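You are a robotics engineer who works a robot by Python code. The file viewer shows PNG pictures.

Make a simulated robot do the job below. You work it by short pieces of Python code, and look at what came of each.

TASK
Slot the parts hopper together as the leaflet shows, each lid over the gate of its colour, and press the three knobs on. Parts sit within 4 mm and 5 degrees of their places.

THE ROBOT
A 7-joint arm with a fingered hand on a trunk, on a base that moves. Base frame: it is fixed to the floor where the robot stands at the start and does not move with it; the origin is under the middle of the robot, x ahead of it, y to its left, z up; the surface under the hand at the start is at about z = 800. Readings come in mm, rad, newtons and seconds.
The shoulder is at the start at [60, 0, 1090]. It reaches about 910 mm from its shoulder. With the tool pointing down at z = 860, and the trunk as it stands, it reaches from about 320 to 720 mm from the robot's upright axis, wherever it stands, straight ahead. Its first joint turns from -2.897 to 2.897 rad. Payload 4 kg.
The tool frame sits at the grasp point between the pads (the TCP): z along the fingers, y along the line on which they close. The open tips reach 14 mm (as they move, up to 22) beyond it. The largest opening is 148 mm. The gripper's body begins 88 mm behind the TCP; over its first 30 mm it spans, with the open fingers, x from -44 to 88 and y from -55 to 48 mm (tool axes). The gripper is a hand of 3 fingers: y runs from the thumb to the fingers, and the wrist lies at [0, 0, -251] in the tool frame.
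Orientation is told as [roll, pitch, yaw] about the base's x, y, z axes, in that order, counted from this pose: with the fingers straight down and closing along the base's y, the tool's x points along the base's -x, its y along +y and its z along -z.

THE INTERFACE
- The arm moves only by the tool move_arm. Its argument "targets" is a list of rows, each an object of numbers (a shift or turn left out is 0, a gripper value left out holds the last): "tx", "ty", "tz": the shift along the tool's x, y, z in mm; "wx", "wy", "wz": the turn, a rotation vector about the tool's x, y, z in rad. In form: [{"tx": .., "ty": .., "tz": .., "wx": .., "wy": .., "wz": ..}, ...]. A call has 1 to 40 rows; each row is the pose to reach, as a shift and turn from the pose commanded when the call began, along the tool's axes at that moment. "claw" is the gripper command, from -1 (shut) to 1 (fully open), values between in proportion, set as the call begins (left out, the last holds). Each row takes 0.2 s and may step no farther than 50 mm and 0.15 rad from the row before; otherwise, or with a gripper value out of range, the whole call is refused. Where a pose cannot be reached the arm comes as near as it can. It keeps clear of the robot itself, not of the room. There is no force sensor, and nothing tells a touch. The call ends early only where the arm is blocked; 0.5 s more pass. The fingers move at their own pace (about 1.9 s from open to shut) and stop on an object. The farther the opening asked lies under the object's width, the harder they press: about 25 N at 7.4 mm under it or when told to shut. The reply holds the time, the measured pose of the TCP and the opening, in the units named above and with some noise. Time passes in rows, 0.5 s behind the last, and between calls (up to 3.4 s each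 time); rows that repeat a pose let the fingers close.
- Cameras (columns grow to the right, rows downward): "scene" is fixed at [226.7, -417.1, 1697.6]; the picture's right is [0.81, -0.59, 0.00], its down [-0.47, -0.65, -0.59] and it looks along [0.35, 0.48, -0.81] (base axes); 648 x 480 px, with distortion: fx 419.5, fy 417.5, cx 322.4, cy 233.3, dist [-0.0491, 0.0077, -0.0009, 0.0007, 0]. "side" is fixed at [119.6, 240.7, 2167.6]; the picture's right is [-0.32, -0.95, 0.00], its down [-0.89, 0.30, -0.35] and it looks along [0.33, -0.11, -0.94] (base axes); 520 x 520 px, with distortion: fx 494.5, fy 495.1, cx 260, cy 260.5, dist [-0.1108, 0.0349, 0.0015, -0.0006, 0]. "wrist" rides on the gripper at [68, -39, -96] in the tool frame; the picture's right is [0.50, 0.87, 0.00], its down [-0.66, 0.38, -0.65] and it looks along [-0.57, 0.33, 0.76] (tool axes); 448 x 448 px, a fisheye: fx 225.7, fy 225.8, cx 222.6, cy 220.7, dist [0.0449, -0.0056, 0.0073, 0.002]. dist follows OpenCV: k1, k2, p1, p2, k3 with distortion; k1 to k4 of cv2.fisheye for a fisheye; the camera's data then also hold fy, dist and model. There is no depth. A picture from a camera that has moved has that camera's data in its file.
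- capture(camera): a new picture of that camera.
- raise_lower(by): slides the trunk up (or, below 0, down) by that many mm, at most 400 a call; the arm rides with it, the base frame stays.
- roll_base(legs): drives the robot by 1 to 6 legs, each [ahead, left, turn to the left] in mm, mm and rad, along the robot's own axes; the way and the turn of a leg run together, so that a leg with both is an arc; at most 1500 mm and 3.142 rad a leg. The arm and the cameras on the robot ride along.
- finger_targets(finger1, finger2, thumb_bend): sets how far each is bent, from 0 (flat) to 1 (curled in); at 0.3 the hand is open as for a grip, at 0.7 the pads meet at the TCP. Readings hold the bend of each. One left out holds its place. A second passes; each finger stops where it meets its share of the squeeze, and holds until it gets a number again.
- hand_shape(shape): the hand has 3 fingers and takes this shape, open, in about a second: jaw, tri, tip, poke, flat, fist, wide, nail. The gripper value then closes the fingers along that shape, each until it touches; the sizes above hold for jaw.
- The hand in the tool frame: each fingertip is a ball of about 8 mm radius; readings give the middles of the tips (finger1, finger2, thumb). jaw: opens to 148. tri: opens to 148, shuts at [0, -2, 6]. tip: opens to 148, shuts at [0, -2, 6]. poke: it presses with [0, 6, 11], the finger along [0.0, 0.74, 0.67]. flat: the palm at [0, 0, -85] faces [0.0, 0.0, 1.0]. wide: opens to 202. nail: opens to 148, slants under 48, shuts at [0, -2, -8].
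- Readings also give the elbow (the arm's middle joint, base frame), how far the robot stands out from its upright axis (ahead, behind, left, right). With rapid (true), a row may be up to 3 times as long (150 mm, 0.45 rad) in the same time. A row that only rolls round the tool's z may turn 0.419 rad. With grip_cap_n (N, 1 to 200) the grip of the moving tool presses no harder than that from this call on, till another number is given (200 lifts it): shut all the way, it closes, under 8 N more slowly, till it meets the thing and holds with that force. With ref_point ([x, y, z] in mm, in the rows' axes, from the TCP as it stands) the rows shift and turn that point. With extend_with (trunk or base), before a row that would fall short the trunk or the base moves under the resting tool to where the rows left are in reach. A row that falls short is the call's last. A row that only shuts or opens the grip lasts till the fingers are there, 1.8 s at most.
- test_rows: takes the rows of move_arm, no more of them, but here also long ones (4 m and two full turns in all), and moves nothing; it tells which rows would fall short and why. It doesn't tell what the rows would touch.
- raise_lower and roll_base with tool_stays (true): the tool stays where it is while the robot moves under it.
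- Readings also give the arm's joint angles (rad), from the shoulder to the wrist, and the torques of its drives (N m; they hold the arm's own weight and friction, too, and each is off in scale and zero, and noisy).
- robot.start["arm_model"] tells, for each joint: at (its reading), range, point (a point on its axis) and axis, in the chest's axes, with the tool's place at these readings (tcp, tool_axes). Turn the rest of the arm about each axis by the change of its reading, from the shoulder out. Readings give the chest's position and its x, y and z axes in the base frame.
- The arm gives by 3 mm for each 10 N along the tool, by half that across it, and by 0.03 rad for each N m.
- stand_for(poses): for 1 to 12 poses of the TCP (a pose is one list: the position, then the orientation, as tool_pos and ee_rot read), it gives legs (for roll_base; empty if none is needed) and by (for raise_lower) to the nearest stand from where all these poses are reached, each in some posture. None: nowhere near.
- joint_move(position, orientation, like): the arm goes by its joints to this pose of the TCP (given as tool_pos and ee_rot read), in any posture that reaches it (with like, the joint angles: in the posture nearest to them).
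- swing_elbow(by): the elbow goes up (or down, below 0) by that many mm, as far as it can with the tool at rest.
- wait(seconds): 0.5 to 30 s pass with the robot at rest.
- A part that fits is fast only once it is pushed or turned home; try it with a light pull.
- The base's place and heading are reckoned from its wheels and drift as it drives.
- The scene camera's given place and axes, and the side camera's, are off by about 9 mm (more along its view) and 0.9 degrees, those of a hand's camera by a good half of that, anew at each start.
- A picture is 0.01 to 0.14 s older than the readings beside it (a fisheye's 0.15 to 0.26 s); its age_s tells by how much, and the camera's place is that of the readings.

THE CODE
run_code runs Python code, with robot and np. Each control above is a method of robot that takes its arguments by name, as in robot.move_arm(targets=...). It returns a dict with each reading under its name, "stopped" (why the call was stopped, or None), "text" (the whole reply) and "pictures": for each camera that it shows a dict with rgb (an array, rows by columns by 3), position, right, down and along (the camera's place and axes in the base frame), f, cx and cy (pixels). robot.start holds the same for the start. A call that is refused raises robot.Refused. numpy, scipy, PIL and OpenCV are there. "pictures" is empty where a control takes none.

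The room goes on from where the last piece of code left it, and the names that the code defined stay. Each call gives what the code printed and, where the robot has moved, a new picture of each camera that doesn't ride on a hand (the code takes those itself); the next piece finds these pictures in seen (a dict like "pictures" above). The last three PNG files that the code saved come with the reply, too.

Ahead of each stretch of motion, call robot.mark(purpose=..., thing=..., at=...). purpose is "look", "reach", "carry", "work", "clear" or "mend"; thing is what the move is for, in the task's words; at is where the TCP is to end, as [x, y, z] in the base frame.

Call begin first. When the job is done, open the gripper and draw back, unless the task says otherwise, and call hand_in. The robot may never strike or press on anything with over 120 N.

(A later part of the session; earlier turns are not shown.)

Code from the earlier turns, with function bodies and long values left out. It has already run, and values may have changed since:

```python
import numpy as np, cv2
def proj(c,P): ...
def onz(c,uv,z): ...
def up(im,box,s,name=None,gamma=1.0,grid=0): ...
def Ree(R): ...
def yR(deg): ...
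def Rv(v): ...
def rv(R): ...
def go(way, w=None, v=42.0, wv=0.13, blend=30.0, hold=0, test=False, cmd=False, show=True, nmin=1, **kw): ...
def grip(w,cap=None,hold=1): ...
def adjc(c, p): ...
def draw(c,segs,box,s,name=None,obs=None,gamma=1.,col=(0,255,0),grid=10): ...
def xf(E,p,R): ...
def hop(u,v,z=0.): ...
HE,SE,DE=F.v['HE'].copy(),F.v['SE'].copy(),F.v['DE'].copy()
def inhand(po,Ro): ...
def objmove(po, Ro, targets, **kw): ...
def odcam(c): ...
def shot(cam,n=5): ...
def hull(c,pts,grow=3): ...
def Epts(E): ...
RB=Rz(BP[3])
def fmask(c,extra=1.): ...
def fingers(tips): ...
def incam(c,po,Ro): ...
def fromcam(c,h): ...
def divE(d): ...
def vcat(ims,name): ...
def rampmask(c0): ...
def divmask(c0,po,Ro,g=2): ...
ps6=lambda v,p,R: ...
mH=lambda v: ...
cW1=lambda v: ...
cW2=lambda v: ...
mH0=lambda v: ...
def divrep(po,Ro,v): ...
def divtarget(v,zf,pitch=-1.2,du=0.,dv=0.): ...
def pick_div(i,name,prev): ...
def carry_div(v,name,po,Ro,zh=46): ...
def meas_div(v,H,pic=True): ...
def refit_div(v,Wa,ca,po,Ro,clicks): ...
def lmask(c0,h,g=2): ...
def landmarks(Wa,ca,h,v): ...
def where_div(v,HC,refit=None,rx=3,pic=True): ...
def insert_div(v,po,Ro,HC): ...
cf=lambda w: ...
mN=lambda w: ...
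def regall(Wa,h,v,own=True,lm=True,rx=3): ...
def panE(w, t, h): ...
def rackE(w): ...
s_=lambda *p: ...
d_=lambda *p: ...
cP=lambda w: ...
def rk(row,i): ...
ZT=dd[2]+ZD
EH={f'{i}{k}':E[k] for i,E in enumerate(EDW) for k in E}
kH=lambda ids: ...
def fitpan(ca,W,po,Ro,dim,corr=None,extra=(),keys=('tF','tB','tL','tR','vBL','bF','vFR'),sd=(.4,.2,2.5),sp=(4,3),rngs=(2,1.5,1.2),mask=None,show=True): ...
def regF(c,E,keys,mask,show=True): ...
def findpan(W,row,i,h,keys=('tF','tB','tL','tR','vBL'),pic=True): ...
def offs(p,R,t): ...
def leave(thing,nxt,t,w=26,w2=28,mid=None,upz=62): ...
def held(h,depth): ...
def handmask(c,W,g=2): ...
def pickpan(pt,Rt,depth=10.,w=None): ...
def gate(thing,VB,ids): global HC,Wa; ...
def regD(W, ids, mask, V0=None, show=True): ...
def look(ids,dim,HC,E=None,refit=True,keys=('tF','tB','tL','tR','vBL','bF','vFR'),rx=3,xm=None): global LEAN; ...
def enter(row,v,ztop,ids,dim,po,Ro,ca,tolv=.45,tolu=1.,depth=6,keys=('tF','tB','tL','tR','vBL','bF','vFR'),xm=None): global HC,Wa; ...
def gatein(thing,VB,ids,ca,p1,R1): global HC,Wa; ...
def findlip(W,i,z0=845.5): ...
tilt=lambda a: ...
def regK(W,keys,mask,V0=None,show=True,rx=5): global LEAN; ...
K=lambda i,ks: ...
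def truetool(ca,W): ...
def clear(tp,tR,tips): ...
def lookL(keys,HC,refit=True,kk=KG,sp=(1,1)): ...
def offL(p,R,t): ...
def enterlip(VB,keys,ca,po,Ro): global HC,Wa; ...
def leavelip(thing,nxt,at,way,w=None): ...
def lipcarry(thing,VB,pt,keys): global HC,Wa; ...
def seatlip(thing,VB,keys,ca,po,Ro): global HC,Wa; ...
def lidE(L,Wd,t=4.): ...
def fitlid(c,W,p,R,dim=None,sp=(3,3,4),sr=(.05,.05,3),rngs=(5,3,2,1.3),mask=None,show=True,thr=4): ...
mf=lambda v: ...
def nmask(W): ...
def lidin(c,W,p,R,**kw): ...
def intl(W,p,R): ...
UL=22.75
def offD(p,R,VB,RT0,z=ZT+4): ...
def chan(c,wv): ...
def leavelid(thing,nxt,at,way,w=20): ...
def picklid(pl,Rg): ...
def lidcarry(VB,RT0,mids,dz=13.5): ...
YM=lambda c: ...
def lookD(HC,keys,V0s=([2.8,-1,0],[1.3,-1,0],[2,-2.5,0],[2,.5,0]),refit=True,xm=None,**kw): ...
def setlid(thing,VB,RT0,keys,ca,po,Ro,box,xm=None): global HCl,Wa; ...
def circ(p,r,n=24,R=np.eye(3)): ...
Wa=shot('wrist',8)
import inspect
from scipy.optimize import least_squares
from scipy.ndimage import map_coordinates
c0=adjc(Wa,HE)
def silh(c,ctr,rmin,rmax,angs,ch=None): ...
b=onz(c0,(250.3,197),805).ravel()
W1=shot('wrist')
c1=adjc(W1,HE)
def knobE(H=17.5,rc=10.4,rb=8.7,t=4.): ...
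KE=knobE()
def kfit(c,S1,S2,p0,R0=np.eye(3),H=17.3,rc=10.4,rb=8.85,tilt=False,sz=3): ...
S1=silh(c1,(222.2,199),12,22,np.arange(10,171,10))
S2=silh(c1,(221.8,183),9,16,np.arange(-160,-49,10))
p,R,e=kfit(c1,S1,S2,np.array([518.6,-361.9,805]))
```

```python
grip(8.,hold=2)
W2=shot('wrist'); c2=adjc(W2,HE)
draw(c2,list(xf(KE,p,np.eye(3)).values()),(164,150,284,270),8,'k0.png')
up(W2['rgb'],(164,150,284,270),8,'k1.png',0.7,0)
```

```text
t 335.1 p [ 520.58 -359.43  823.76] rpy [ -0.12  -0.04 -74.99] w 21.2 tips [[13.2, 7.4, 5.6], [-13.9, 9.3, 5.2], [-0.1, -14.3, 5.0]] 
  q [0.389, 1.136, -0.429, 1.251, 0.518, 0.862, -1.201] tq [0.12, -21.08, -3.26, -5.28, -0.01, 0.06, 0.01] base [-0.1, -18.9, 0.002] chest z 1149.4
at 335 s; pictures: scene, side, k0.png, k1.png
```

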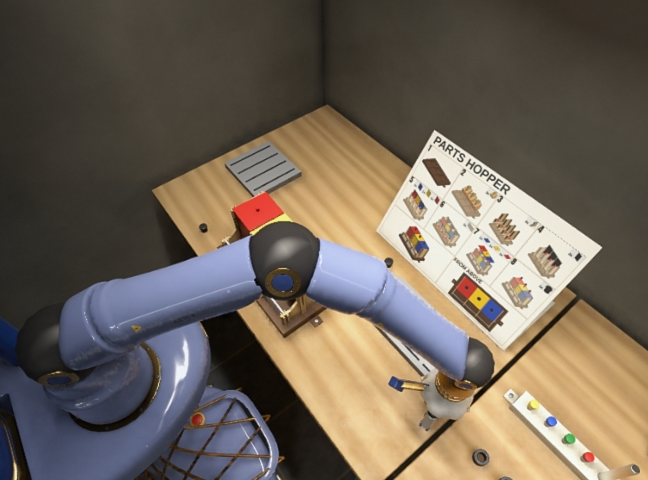

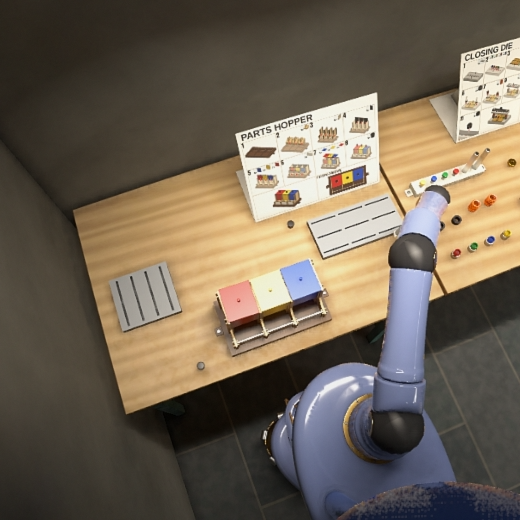

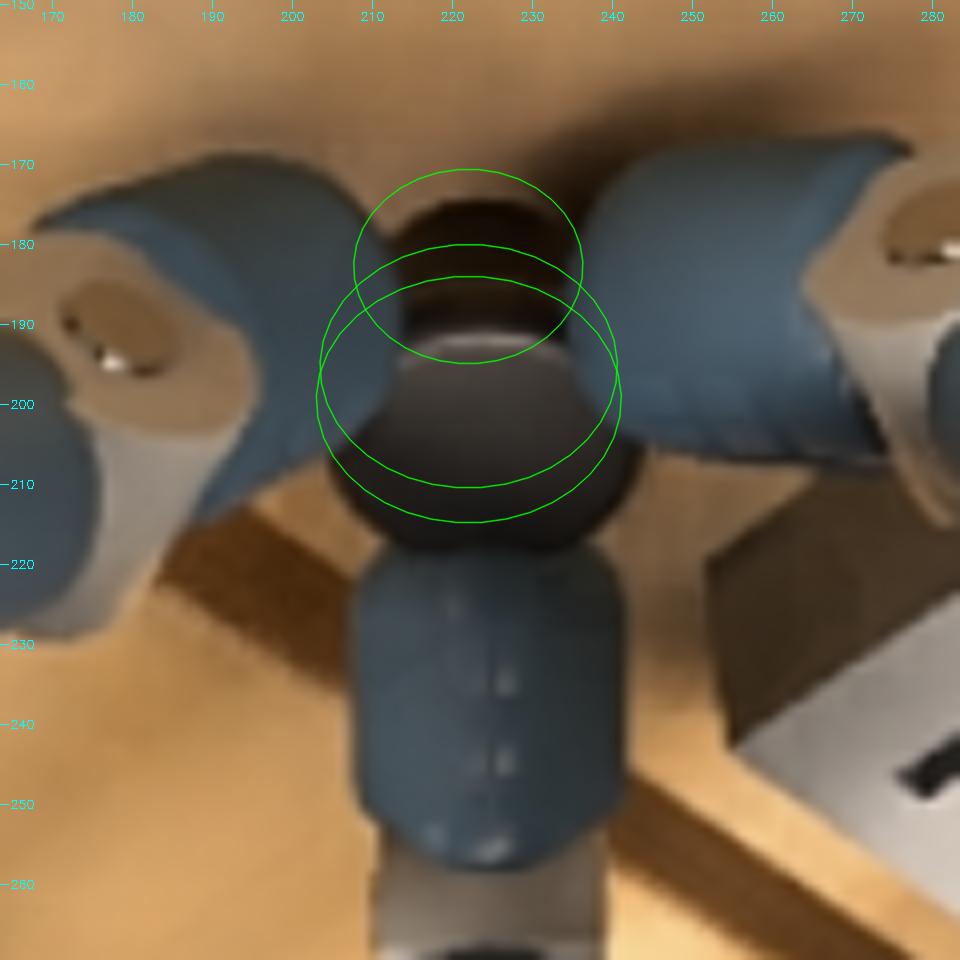

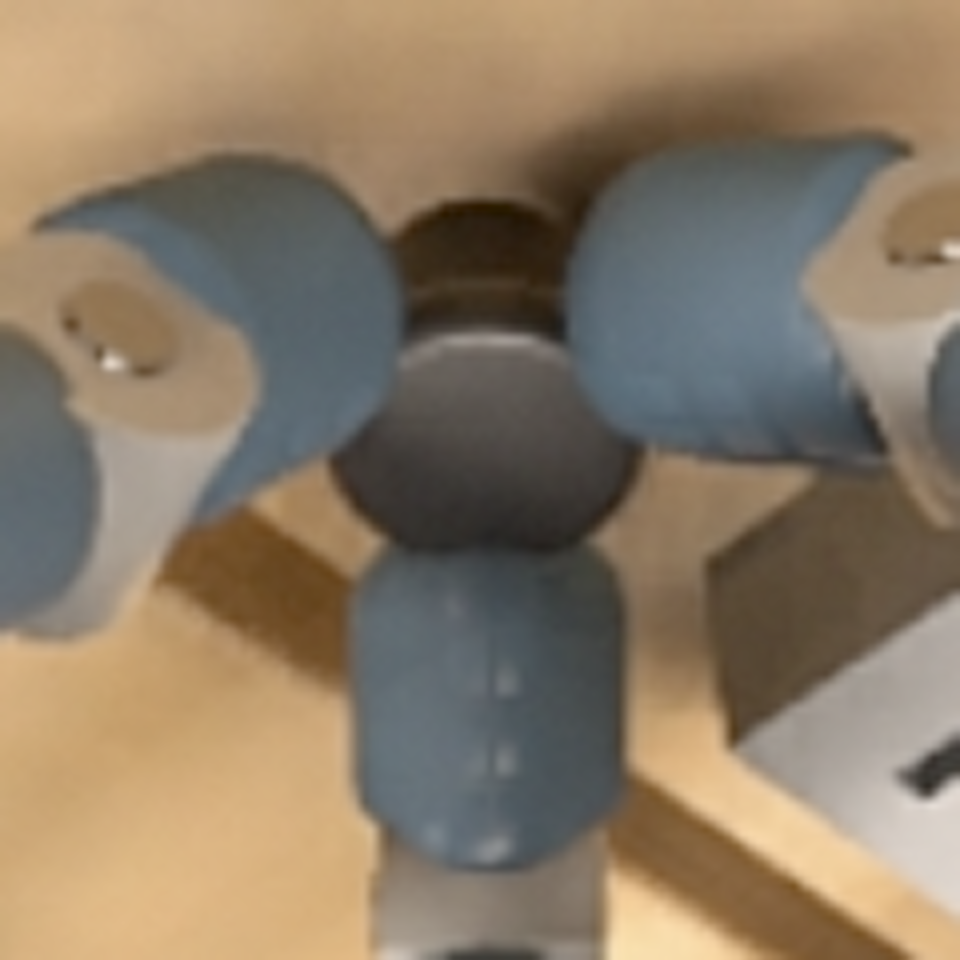

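```python
W2=shot('wrist',8); c2=adjc(W2,HE); print(W2['tp'])
up(W2['rgbf'].clip(0,255).astype(np.uint8),(194,166,254,226),16,'k1.png',0.6,5)
for x in (221,224,227): print(x, W2['rgbf'][170:198,x].mean(1).round(0))
for y in (204,206,208,210): print(y, W2['rgbf'][y,200:209,0].round(0), W2['rgbf'][y,239:249,0].round(0))
PB=hop(UL,-86.03,ZT+3.7); print(PB, hop(UL,0,ZT+3.7), hop(UL,86.03,ZT+3.7))
way=[(np.array([518,-355,900.]),yR(-75)),(np.array([505,-200,1005.]),yR(-75)),(np.r_[PB[:2],1003],yR(-75))]
go(way,test=True)
```

```text
[ 520.58 -359.43  823.76]
221 [ 94.  93.  93.  91.  84.  28.  13.  15.  16.  16.  17.  18.  20.  19.  25.  33.  29.  24.  23.  25.  33.  63. 122.  91.  72.  70.  68.  68.]
224 [ 84.  82.  80.  77.  65.  18.  11.  14.  15.  16.  17.  18.  18.  17.  23.  33.  27.  24.  24.  25.  40.  76. 118.  88.  70.  69.  67.  64.]
227 [ 73.  69.  67.  66.  62.  22.  10.  11.  13.  14.  15.  15.  16.  16.  22.  32.  27.  23.  21.  22.  29.  60. 129.  92.  69.  67.  64.  63.]
204 [66. 69. 69. 68. 66. 68. 69. 61. 46.] [43. 40. 43. 45. 50. 56. 61. 60. 61. 61.]
206 [69. 72. 74. 77. 79. 62. 45. 36. 36.] [42. 40. 36. 30. 33. 56. 93. 83. 83. 78.]
208 [ 81.  98. 114. 123. 117.  65.  43.  39.  39.] [ 38.  37.  34.  30.  48.  84. 111. 126. 134. 136.]
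210 [140. 144. 146. 145. 139. 106.  63.  40.  36.] [ 36.  35.  31.  42.  73. 106. 113. 124. 128. 129.]
[470.91  16.58 954.03] [468.49 102.58 954.03] [466.07 188.57 954.03]
14 every row is in reach
fingertips at the last pose, as now bent (base frame): [[476.0, 28.0, 997.0], [485.0, 3.0, 998.0], [458.0, 10.0, 997.0]]
at 335 s; pictures: scene, side, k1.png
```

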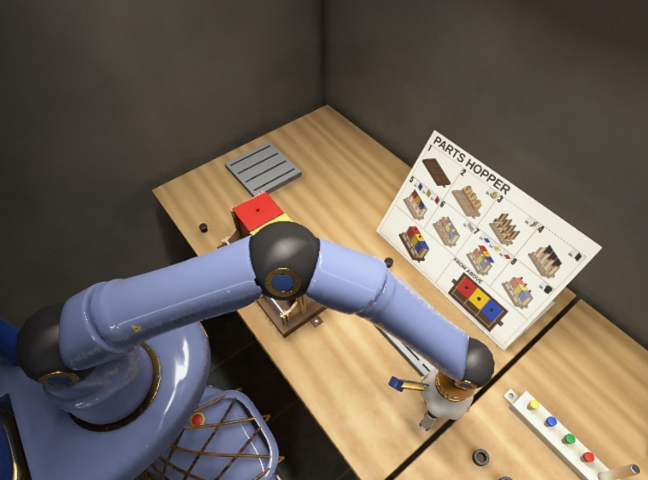

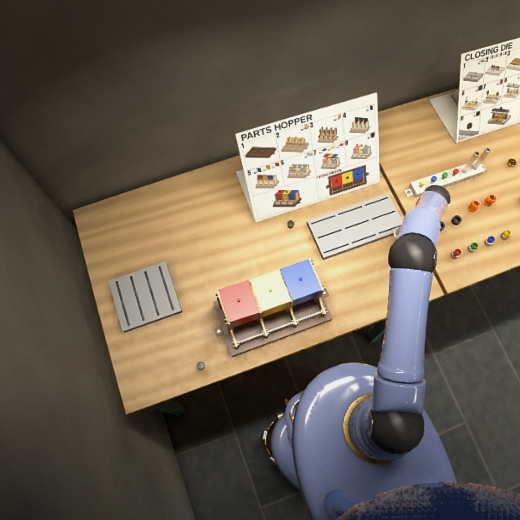

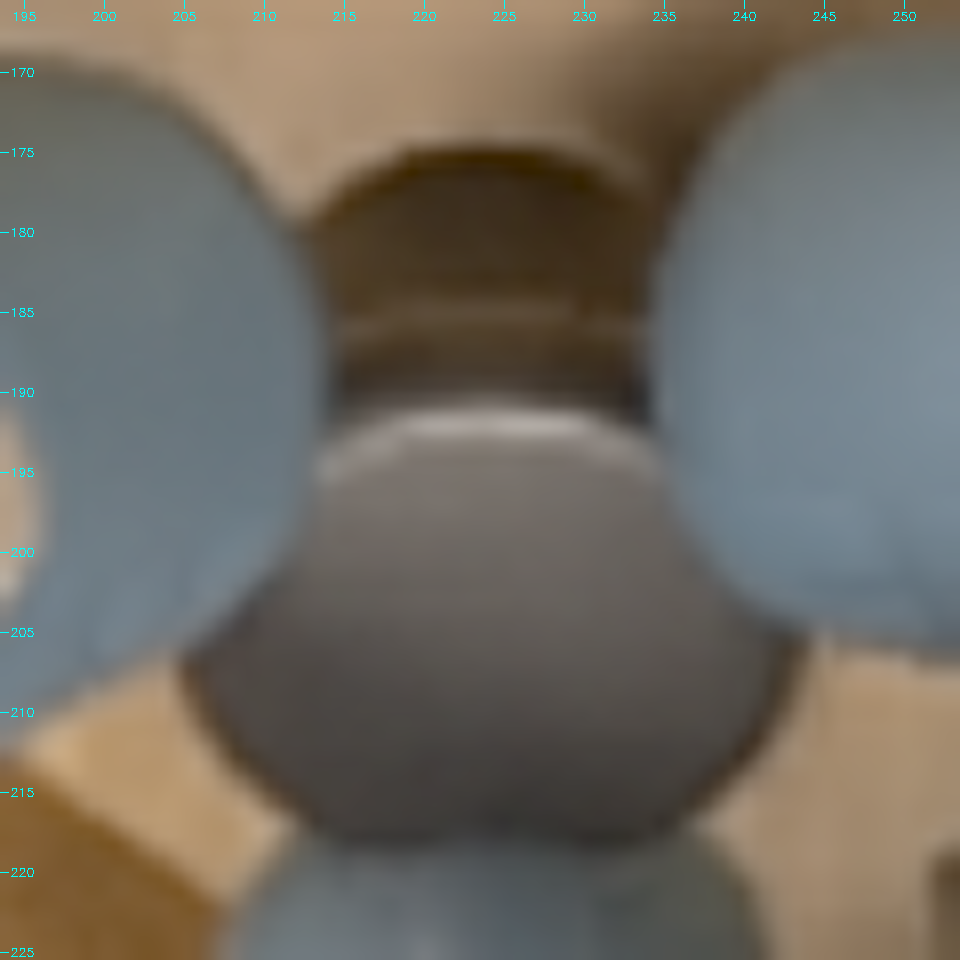

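```python
S1=silh(c2,(224.3,204),14,23,list(range(15,50,5))+list(range(135,170,5))); S2=silh(c2,(223.8,187),9,16,np.arange(-135,-54,9))
print(S1.round(1).T,S2.round(1).T)
pk,Rk,e=kfit(c2,S1,S2,np.array([520.,-360,805]),tilt=True,sz=1.5); print(pk,np.degrees(rv(Rk)),e,'in tool',W2['tR'].T@(pk-W2['tp']))
HK0=incam(c2,pk,Rk)
robot.mark(purpose='carry',thing='first knob',at=[float(PB[0]),float(PB[1]),972.])
go(way,hold=2)
W3=shot('wrist',8); c3=adjc(W3,HE)
draw(c3,list(xf(KE,*fromcam(c3,HK0)).values())+[EH[k] for k in EH if k[:2] in('Ut','Yt')]+circ(PB+[0,0,9.5],4),(112,60,336,284),4,'k0.png')
up(W3['rgbf'].clip(0,255).astype(np.uint8),(194,150,254,226),12,'k1.png',0.6,5)
```

```text
[[243.3 242.6 241.6 240.5 239.5 238.5 237.  211.6 210.1 209.1 207.7 206.7 205.7 204.8]
 [209.1 210.7 212.1 213.4 214.6 215.9 216.7 216.7 216.  214.7 213.6 212.2 210.8 209.2]
 [ 44.1  39.2  50.6  47.6  52.4  52.8  37.3  52.5  60.9  52.5  54.3  54.   52.7  55.2]] [[214.3 215.9 217.9 219.8 221.8 223.8 225.8 227.8 229.7]
 [177.5 176.1 175.4 174.5 174.5 174.5 174.6 174.6 175.3]
 [ 49.4  49.6  60.3  69.2  66.   58.3  56.9  43.3  28.3]]
[ 520.32 -359.33  808.5 ] [ 0.29 -0.12  0.  ] 0.15599878234278858 in tool [ 0.17 -0.2  15.27]
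t 338.5 p [ 469.48   14.76 1001.18] rpy [ -0.17  -0.08 -74.96] w 21.2 tips [[12.8, 6.8, 4.3], [-14.8, 7.6, 4.4], [-0.1, -14.3, 5.0]] 
  q [-0.546, 0.417, -0.552, 1.97, 0.288, 0.833, -0.429] tq [0.62, -12.9, -1.75, -5.38, 0.07, 0.06, 0.0] base [-0.1, -18.9, 0.002] chest z 1149.9
at 339 s; pictures: scene, side, k0.png, k1.png
```

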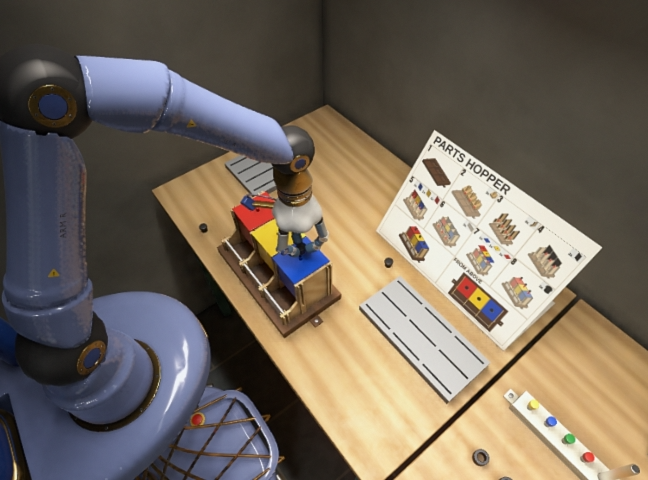

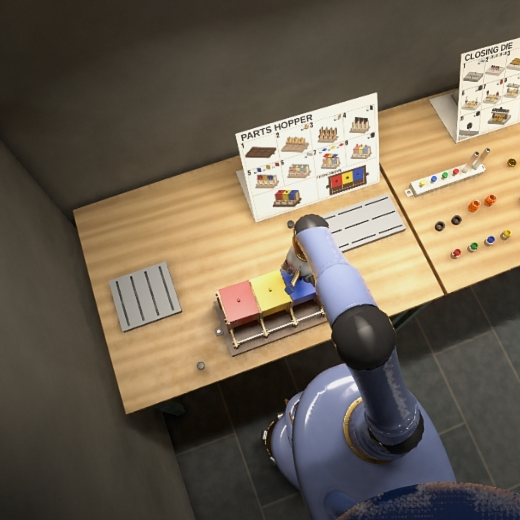

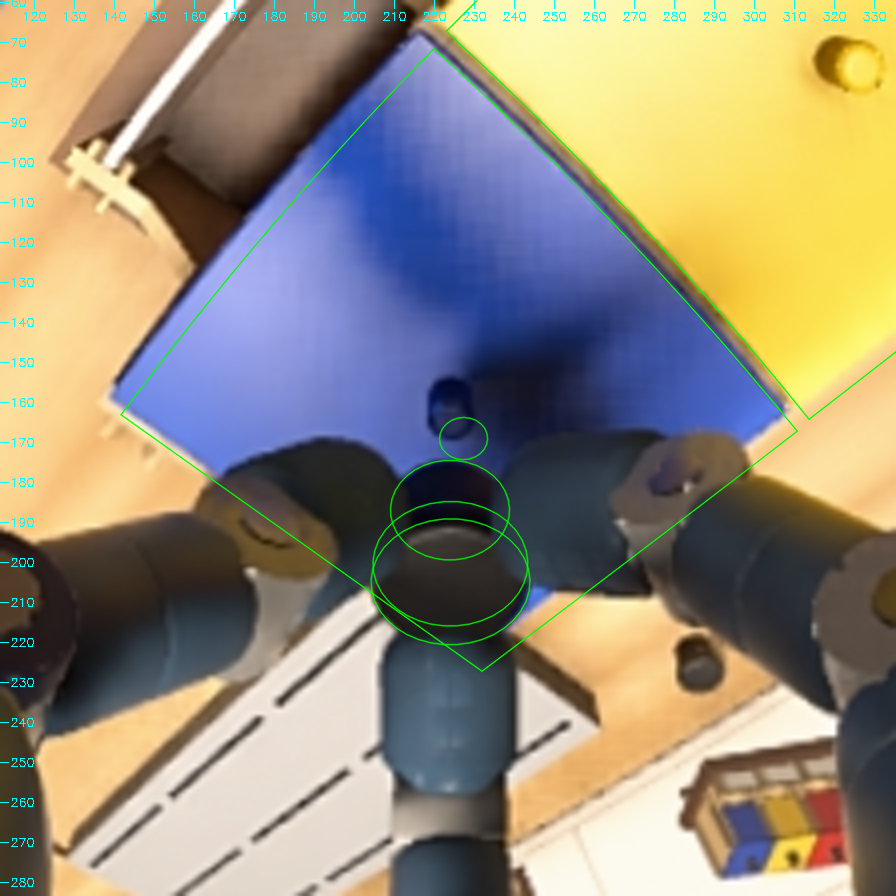

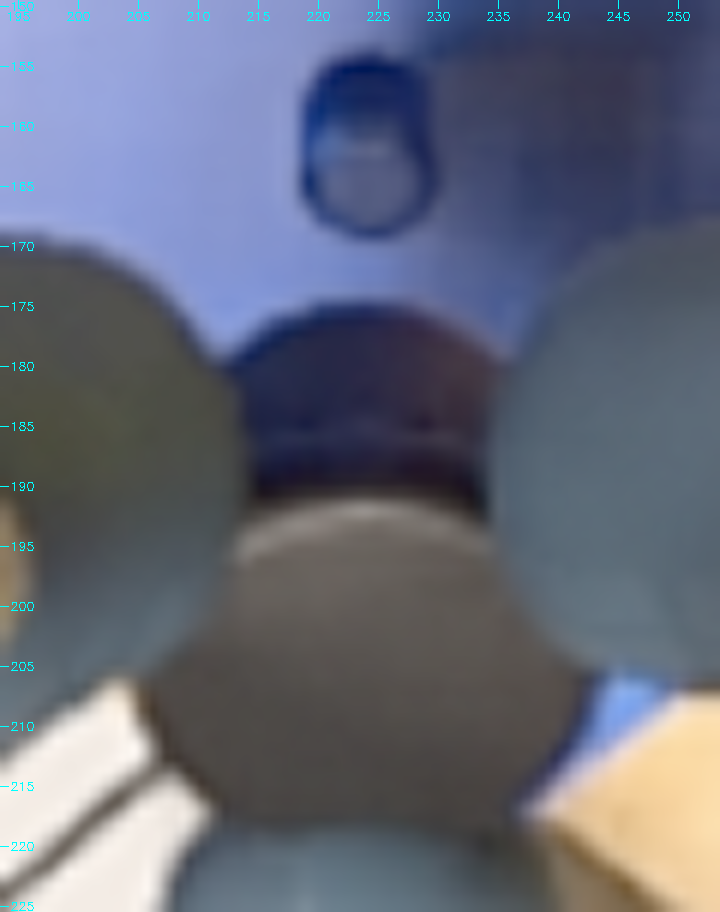

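```python
def prof(c,x,y0,y1):
    g=c['rgbf'].mean(2); ys=np.arange(y0,y1,.05); f=map_coordinates(g,[ys,np.full_like(ys,x)],order=3); return ys,f
def hl(c,x,y0,y1):
    ys,f=prof(c,x,y0,y1); return ys[f.argmax()]
def nearpt(c,p,R,z,r):
    q=proj(c,np.array([p+R@[r*np.cos(a),r*np.sin(a),z] for a in np.linspace(0,2*np.pi,720)])); return q[q[:,1].argmin()],q[q[:,1].argmax()]
Sa1=silh(c0,(223.7,177),11,20,np.arange(10,171,10)); Sa2=silh(c0,(223.7,166),8,15,np.arange(-160,-49,10))
pa,Ra,e=kfit(c0,Sa1,Sa2,np.array([518.6,-361.9,805]),sz=.1); print(pa,e)
print('Wa',[hl(c0,x,162,170) for x in(221,223.7,226)],nearpt(c0,pa,Ra,17.3,10.4))
print('W1',[hl(c1,x,183,190) for x in(220,222.2,224)],nearpt(c1,p,R,17.3,10.4))
print('W2',[hl(c2,x,189,196) for x in(222,224.3,226)],nearpt(c2,pk,Rk,17.3,10.4))
print('W3',[hl(c3,x,189,196) for x in(222,224.3,226)])
m=fmask(W3,2)|hull(c3,Epts(xf(KE,*fromcam(c3,HK0))),2)
keys=['UtF','UtL','UtB','UtR','YtF','YtB','YtR','YtL','RtF','RtB']
ca,B=regK(W3,keys,m)
print(ca['position']-c3['position'])
B.pic([0],(100,20,400,260),3,'k0.png')
draw(ca,list(xf(KE,*fromcam(ca,HK0)).values())+circ(PB+[0,0,9.5],3.8)+circ(PB,3.8),(194,146,254,226),12,'k1.png')
```

```text
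[ 518.62 -361.96  805.04] 0.13951235063598644
Wa [np.float64(166.50000000000102), np.float64(165.9000000000009), np.float64(166.05000000000092)] (array([223.89, 163.61]), array([223.75, 191.59]))
W1 [np.float64(187.15000000000094), np.float64(186.80000000000086), np.float64(187.10000000000093)] (array([222.2, 184. ]), array([222.09, 214.89]))
W2 [np.float64(192.1000000000007), np.float64(192.0500000000007), np.float64(192.1000000000007)] (array([224.19, 188.97]), array([224.01, 220.45]))
W3 [np.float64(192.25000000000074), np.float64(192.15000000000072), np.float64(192.20000000000073)]
V [ 3.745  0.079  1.223 -0.001  0.008  0.006] +- [0.124 0.083 0.134 0.001 0.002 0.001]
L [0. 0. 0. 0.] +- [0.3 0.3 0.3 0.3]
U [0. 0. 0. 0.] +- [0.25 0.25 0.25 0.25]
rms [(231, 0.27)]
[ 4.24 -0.17  1.62]
at 339 s; pictures: k0.png, k1.png
```

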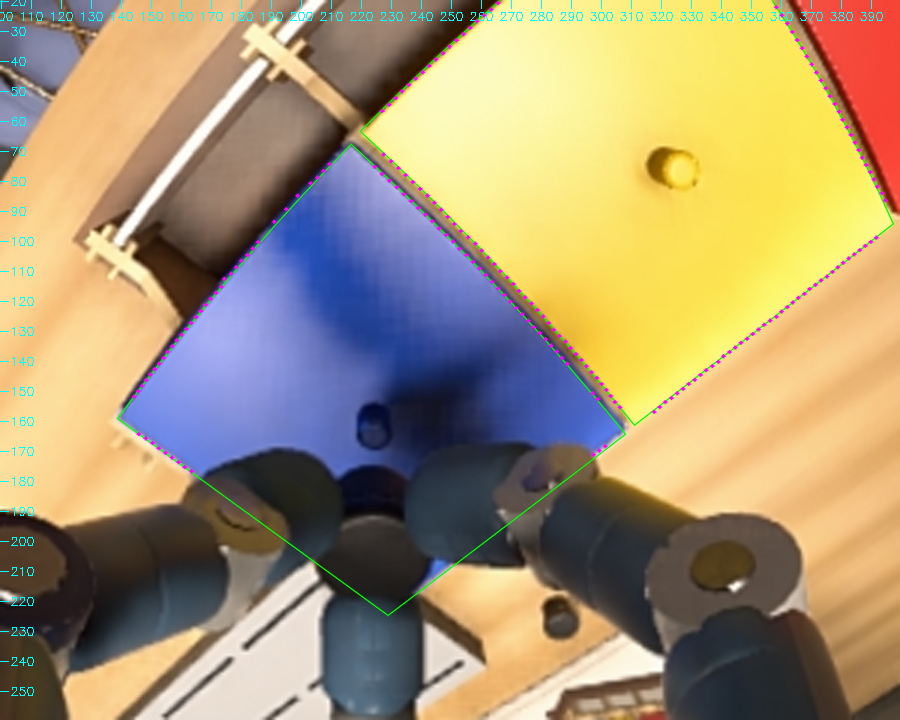

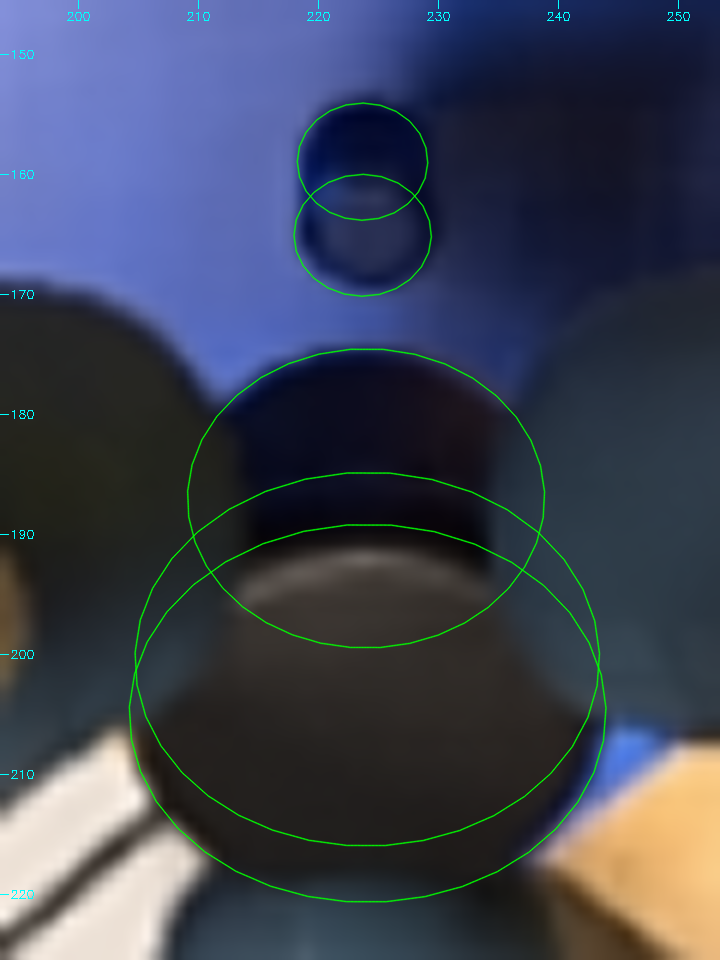

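```python
peg=onz(ca,(224.1,158.6),PB[2]).ravel(); print('peg',peg,PB)
po,Ro=fromcam(ca,HK0); print('knob',po,np.degrees(rv(Ro)))
tp,tR=truetool(ca,W3); print('true tool',tp,np.degrees(Ree(tR)), 'read',W3['tp'])
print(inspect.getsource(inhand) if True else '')
d=np.r_[peg[:2],PB[2]+12.5]-po; print(d)
```

```text
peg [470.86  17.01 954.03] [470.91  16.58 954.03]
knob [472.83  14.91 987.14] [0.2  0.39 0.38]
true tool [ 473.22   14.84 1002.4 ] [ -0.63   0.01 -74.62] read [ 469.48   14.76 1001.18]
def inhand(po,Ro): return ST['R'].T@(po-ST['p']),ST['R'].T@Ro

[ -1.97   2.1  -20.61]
at 339 s; pictures: none, as the robot has not moved
```

```python
objmove(po,Ro,[(np.r_[peg[:2],PB[2]+12.5],Ro)],v=20,hold=3)
def kcheck(W,PK,keys,HK,name='k1.png',V0=None):
    c=adjc(W,HE); m=fmask(W,2)|hull(c,Epts(xf(KE,*fromcam(c,HK))),2)
    ca,B=regK(W,keys,m,V0=V0)
    po,Ro=fromcam(ca,HK); print('cam corr',ca['position']-c['position'],'\nknob',po,'off',po-PK,np.degrees(rv(Ro)))
    B.pic([0],(100,20,400,260),3,'k0.png')
    draw(ca,list(xf(KE,po,Ro).values())+circ(PK,3.8),(194,156,254,226),12,name,gamma=.7)
    return ca,B,po,Ro
W4=shot('wrist',8); ca4,B4,po,Ro=kcheck(W4,peg,keys,HK0)
```

```text
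t 339.6 p [467.85  17.4  981.74] rpy [ -0.11  -0.02 -74.95] w 21.2 tips [[12.8, 6.8, 4.3], [-14.8, 7.6, 4.4], [-0.1, -14.3, 5.0]] 
  q [-0.529, 0.45, -0.529, 1.993, 0.316, 0.778, -0.449] tq [0.02, -13.4, -1.95, -5.12, 0.02, 0.07, 0.01] base [-0.1, -18.9, 0.002] chest z 1149.9  
V [ 3.207 -1.067  0.951 -0.003  0.006  0.007] +- [0.073 0.053 0.136 0.001 0.002 0.001]
L [0. 0. 0. 0.] +- [0.3 0.3 0.3 0.3]
U [0. 0. 0. 0.] +- [0.25 0.25 0.25 0.25]
rms [(221, 0.3)]
cam corr [ 3.47 -1.11  1.11] 
knob [470.7   16.37 967.43] off [-0.16 -0.63 13.4 ] [0.11 0.26 0.46]
at 340 s; pictures: scene, side, k0.png, k1.png
```

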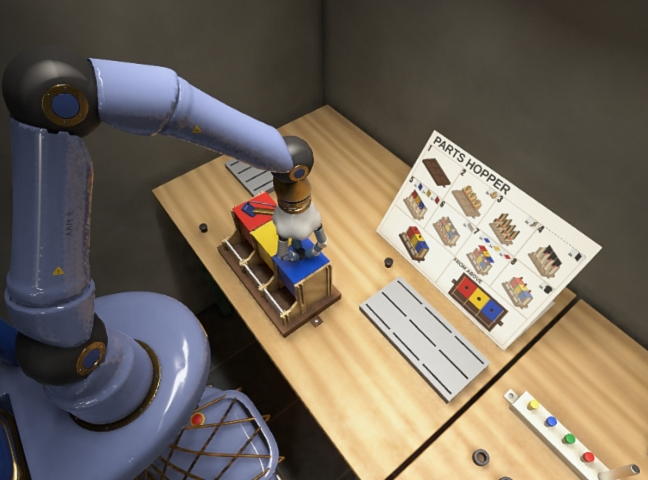

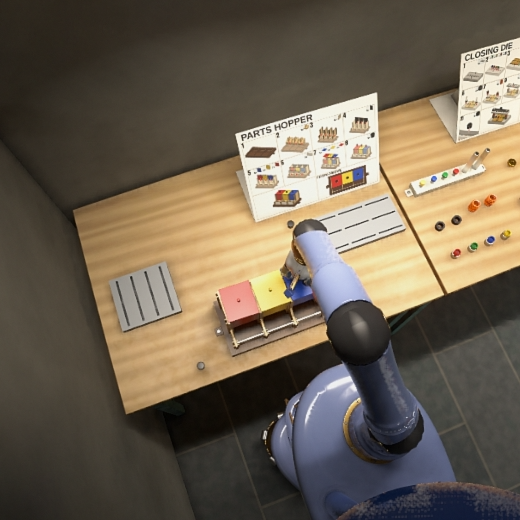

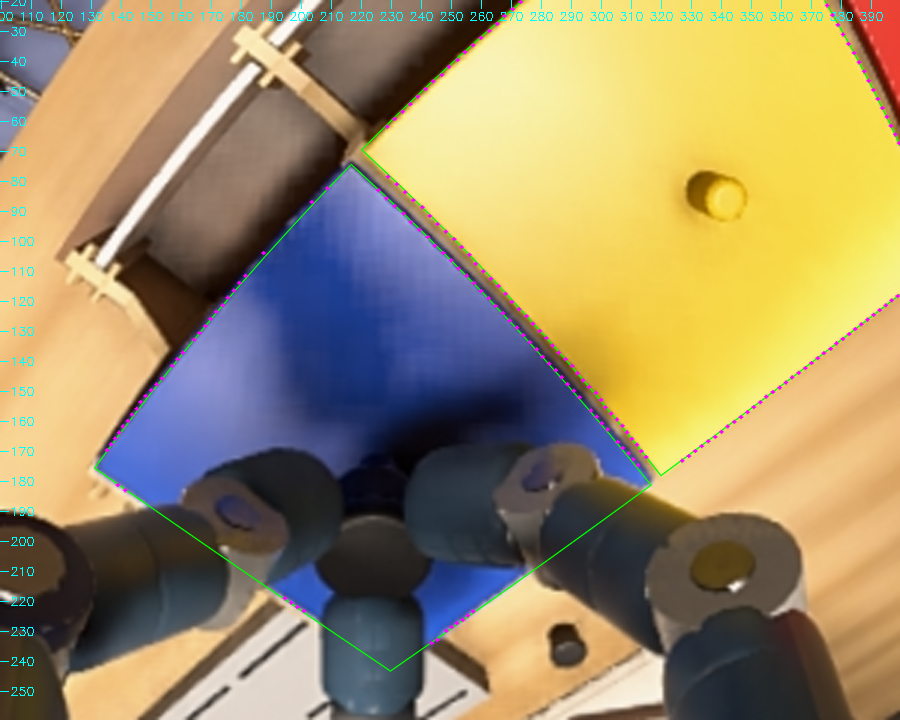

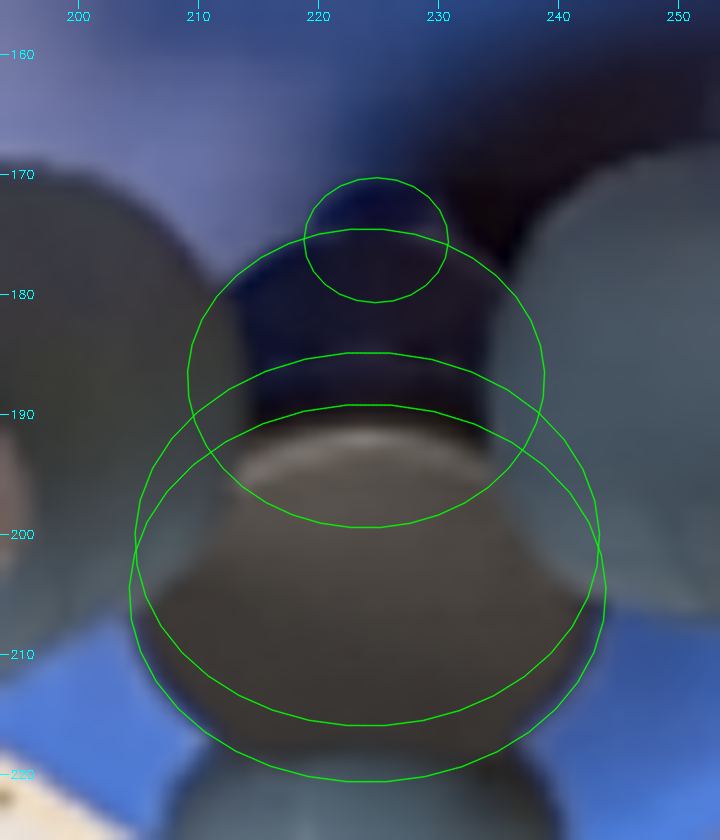

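```python
robot.mark(purpose='work',thing='first knob',at=[float(peg[0]),float(peg[1]),969.])
objmove(po,Ro,[(peg+[0,0,11.5],Ro),(peg+[0,0,3.],Ro)],v=3,blend=0,hold=3)
W5=shot('wrist',8); ca5,B5,po,Ro=kcheck(W5,peg,keys,HK0)
```

```text
t 341.8 p [468.    18.57 972.16] rpy [  0.01  -0.13 -74.94] w 20.6 tips [[12.6, 6.7, 5.3], [-14.8, 7.6, 4.4], [-0.1, -14.3, 5.0]] 
  q [-0.522, 0.471, -0.517, 2.002, 0.33, 0.752, -0.457] tq [0.3, -12.82, -1.84, -4.77, -0.02, 0.08, 0.01] base [-0.1, -18.9, 0.002] chest z 1149.9  
V [ 2.417 -0.394  0.299 -0.004  0.009  0.005] +- [0.054 0.037 0.113 0.001 0.002 0.001]
L [0. 0. 0. 0.] +- [0.3 0.3 0.3 0.3]
U [0. 0. 0. 0.] +- [0.25 0.25 0.25 0.25]
rms [(216, 0.24)]
cam corr [ 3.01 -0.22  0.53] 
knob [470.06  18.18 957.19] off [-0.8   1.18  3.17] [-0.03  0.24  0.33]
at 342 s; pictures: scene, side, k0.png, k1.png
```

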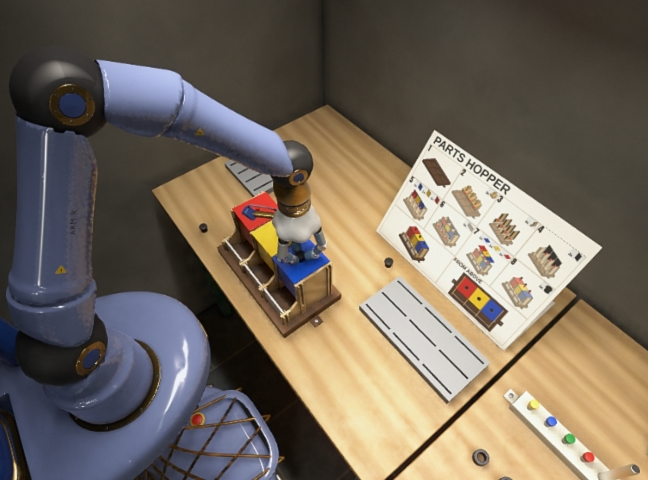

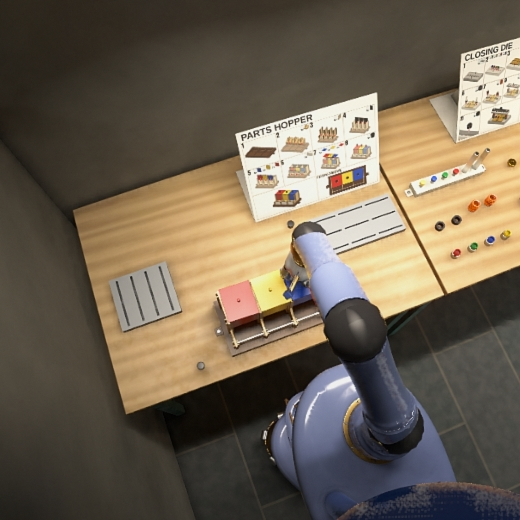

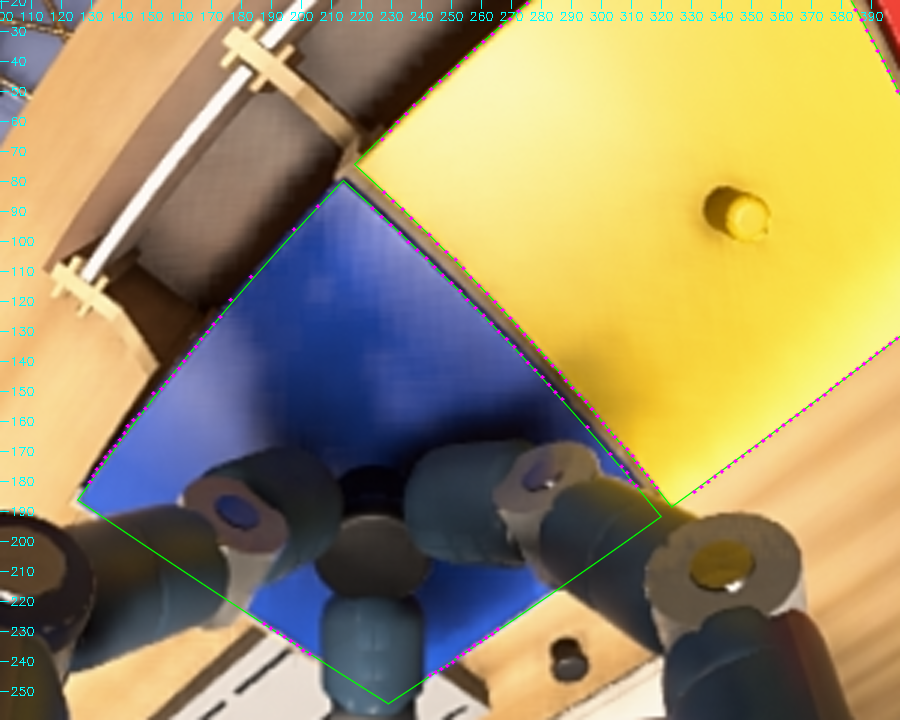

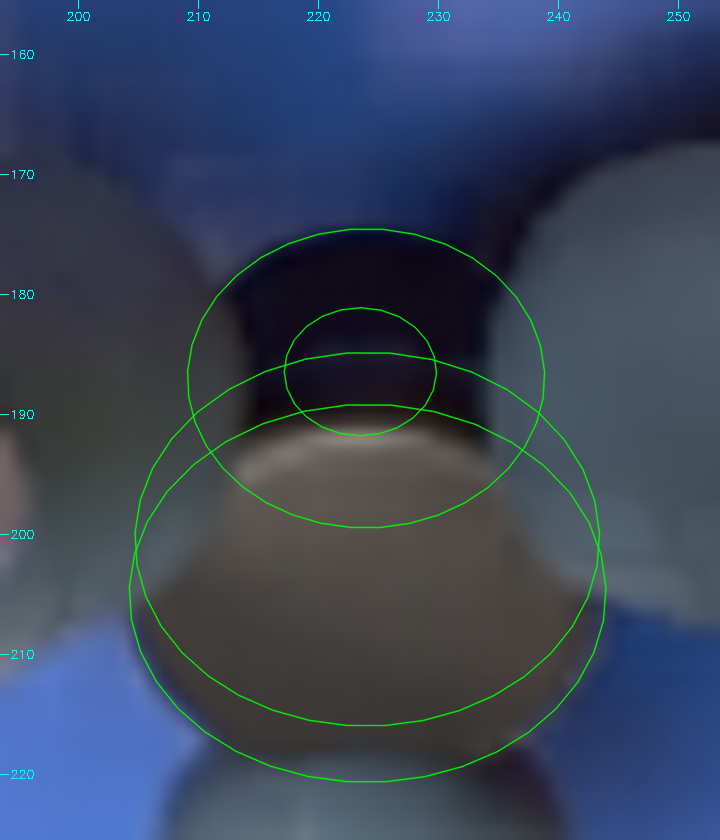

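```python
objmove(po,Ro,[(po+[0,0,-9.],Ro)],v=3,blend=0,hold=3)
W6=shot('wrist',8); ca6,B6,po6,Ro6=kcheck(W6,peg,keys,HK0)
```

```text
t 343.5 p [468.14  19.45 970.53] rpy [  0.32  -0.18 -74.92] w 21.5 tips [[13.3, 7.3, 3.4], [-14.3, 8.0, 4.2], [0.3, -14.5, 4.0]] 
  q [-0.518, 0.473, -0.511, 2.007, 0.335, 0.737, -0.459] tq [0.15, -5.49, -0.43, -0.47, 0.07, -0.15, -0.03] base [-0.1, -18.9, 0.002] chest z 1149.9  
V [ 1.952 -1.363  0.032 -0.006  0.009  0.003] +- [0.049 0.035 0.105 0.001 0.002 0.001]
L [0. 0. 0. 0.] +- [0.3 0.3 0.3 0.3]
U [0. 0. 0. 0.] +- [0.25 0.25 0.25 0.25]
rms [(217, 0.27)]
cam corr [ 2.66 -1.01  0.24] 
knob [469.82  18.09 955.29] off [-1.04  1.09  1.26] [-0.05 -0.05  0.27]
at 344 s; pictures: scene, side, k0.png, k1.png
```

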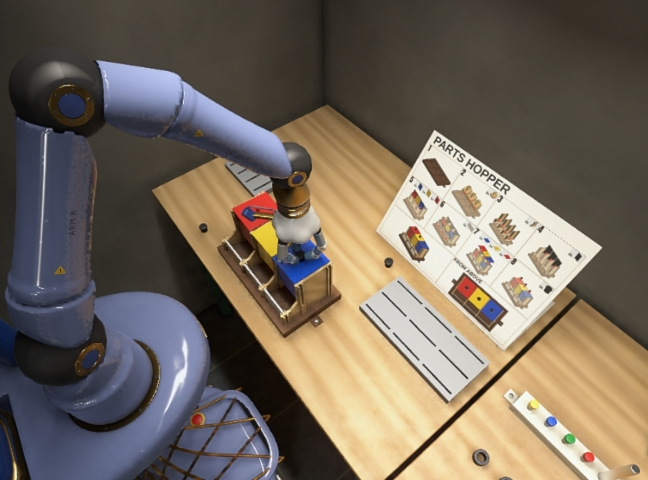

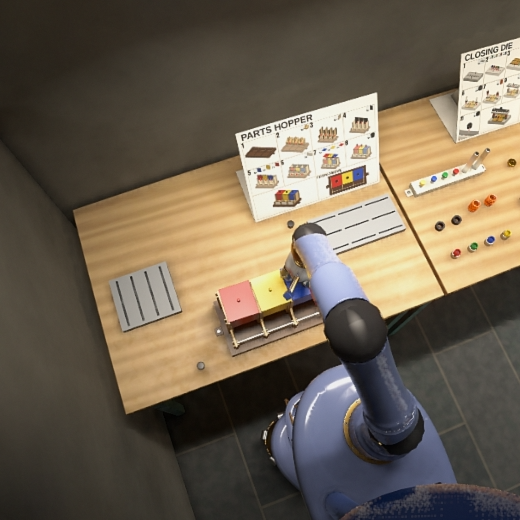

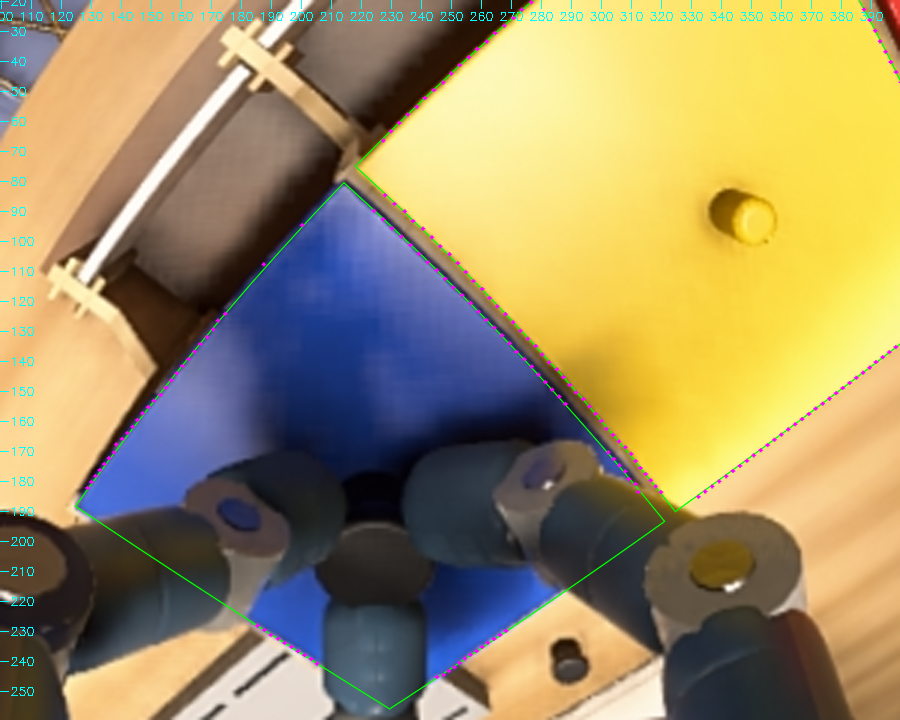

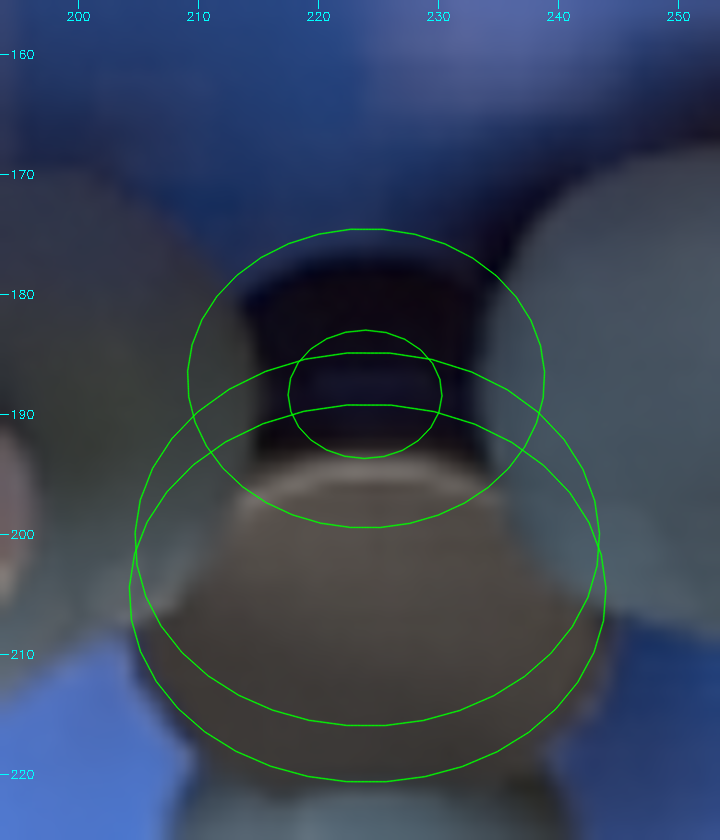

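```python
W6=shot('wrist',12); ca6,B6,po6,Ro6=kcheck(W6,peg,keys,HK0)
bl=lambda g:g[...,2]+g[...,1]
for nm,W,ca_,ct,cb in(('W3',W3,ca,204,187),('W4',W4,ca4,204,187),('W5',W5,ca5,204,187),('W6',W6,ca6,207,189.5)):
    m=fmask(W,2)|hull(ca_,Epts(xf(KE,*fromcam(ca_,HK0))),4)
    pl,Rl,G=fitlid(ca_,W,PB,RB,sp=(2,2,.1),sr=(.002,.002,.02),rngs=(2,1.5,1.2),mask=m,show=False)
    S1=silh(ca_,(224.3,ct),15,23,list(range(15,45,5))+list(range(140,170,5)),bl); S2=silh(ca_,(223.8,cb),9,16,np.arange(-126,-53,9),bl)
    pp,RR,e=kfit(ca_,S1,S2,fromcam(ca_,HK0)[0],tilt=False,sz=5)
    print(nm,'lid',pl-PB,'knob-lid',pp-pl,round(e,2),'near edge',S2[3:6,1].round(2), 'hl',round(hl(ca_,224.3,188,198),2))
up(W6['rgbf'].clip(0,255).astype(np.uint8),(194,166,254,226),16,'k1.png',0.5,5)
```

```text
V [ 1.966 -1.356  0.039 -0.006  0.01   0.003] +- [0.049 0.035 0.105 0.001 0.002 0.001]
L [0. 0. 0. 0.] +- [0.3 0.3 0.3 0.3]
U [0. 0. 0. 0.] +- [0.25 0.25 0.25 0.25]
rms [(217, 0.27)]
cam corr [ 2.71 -0.98  0.25] 
knob [469.83  18.09 955.3 ] off [-1.03  1.09  1.27] [-0.07 -0.03  0.27]
W3 lid [-0.13  0.06 -0.07] knob-lid [ 1.81 -1.65 33.85] 0.27 near edge [174.56 174.5  174.56] hl 192.15
W4 lid [-0.16  0.12 -0.01] knob-lid [-0.24 -0.29 13.88] 1.22 near edge [171.69 171.1  171.3 ] hl 192.15
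W5 lid [-0.16  0.05  0.07] knob-lid [-0.78  1.33  3.07] 0.18 near edge [174.56 174.5  174.56] hl 192.1
W6 lid [-0.04  0.03  0.03] knob-lid [-0.7   1.07  2.74] 0.47 near edge [176.56 176.3  176.56] hl 194.8
at 344 s; pictures: k0.png, k1.png
```

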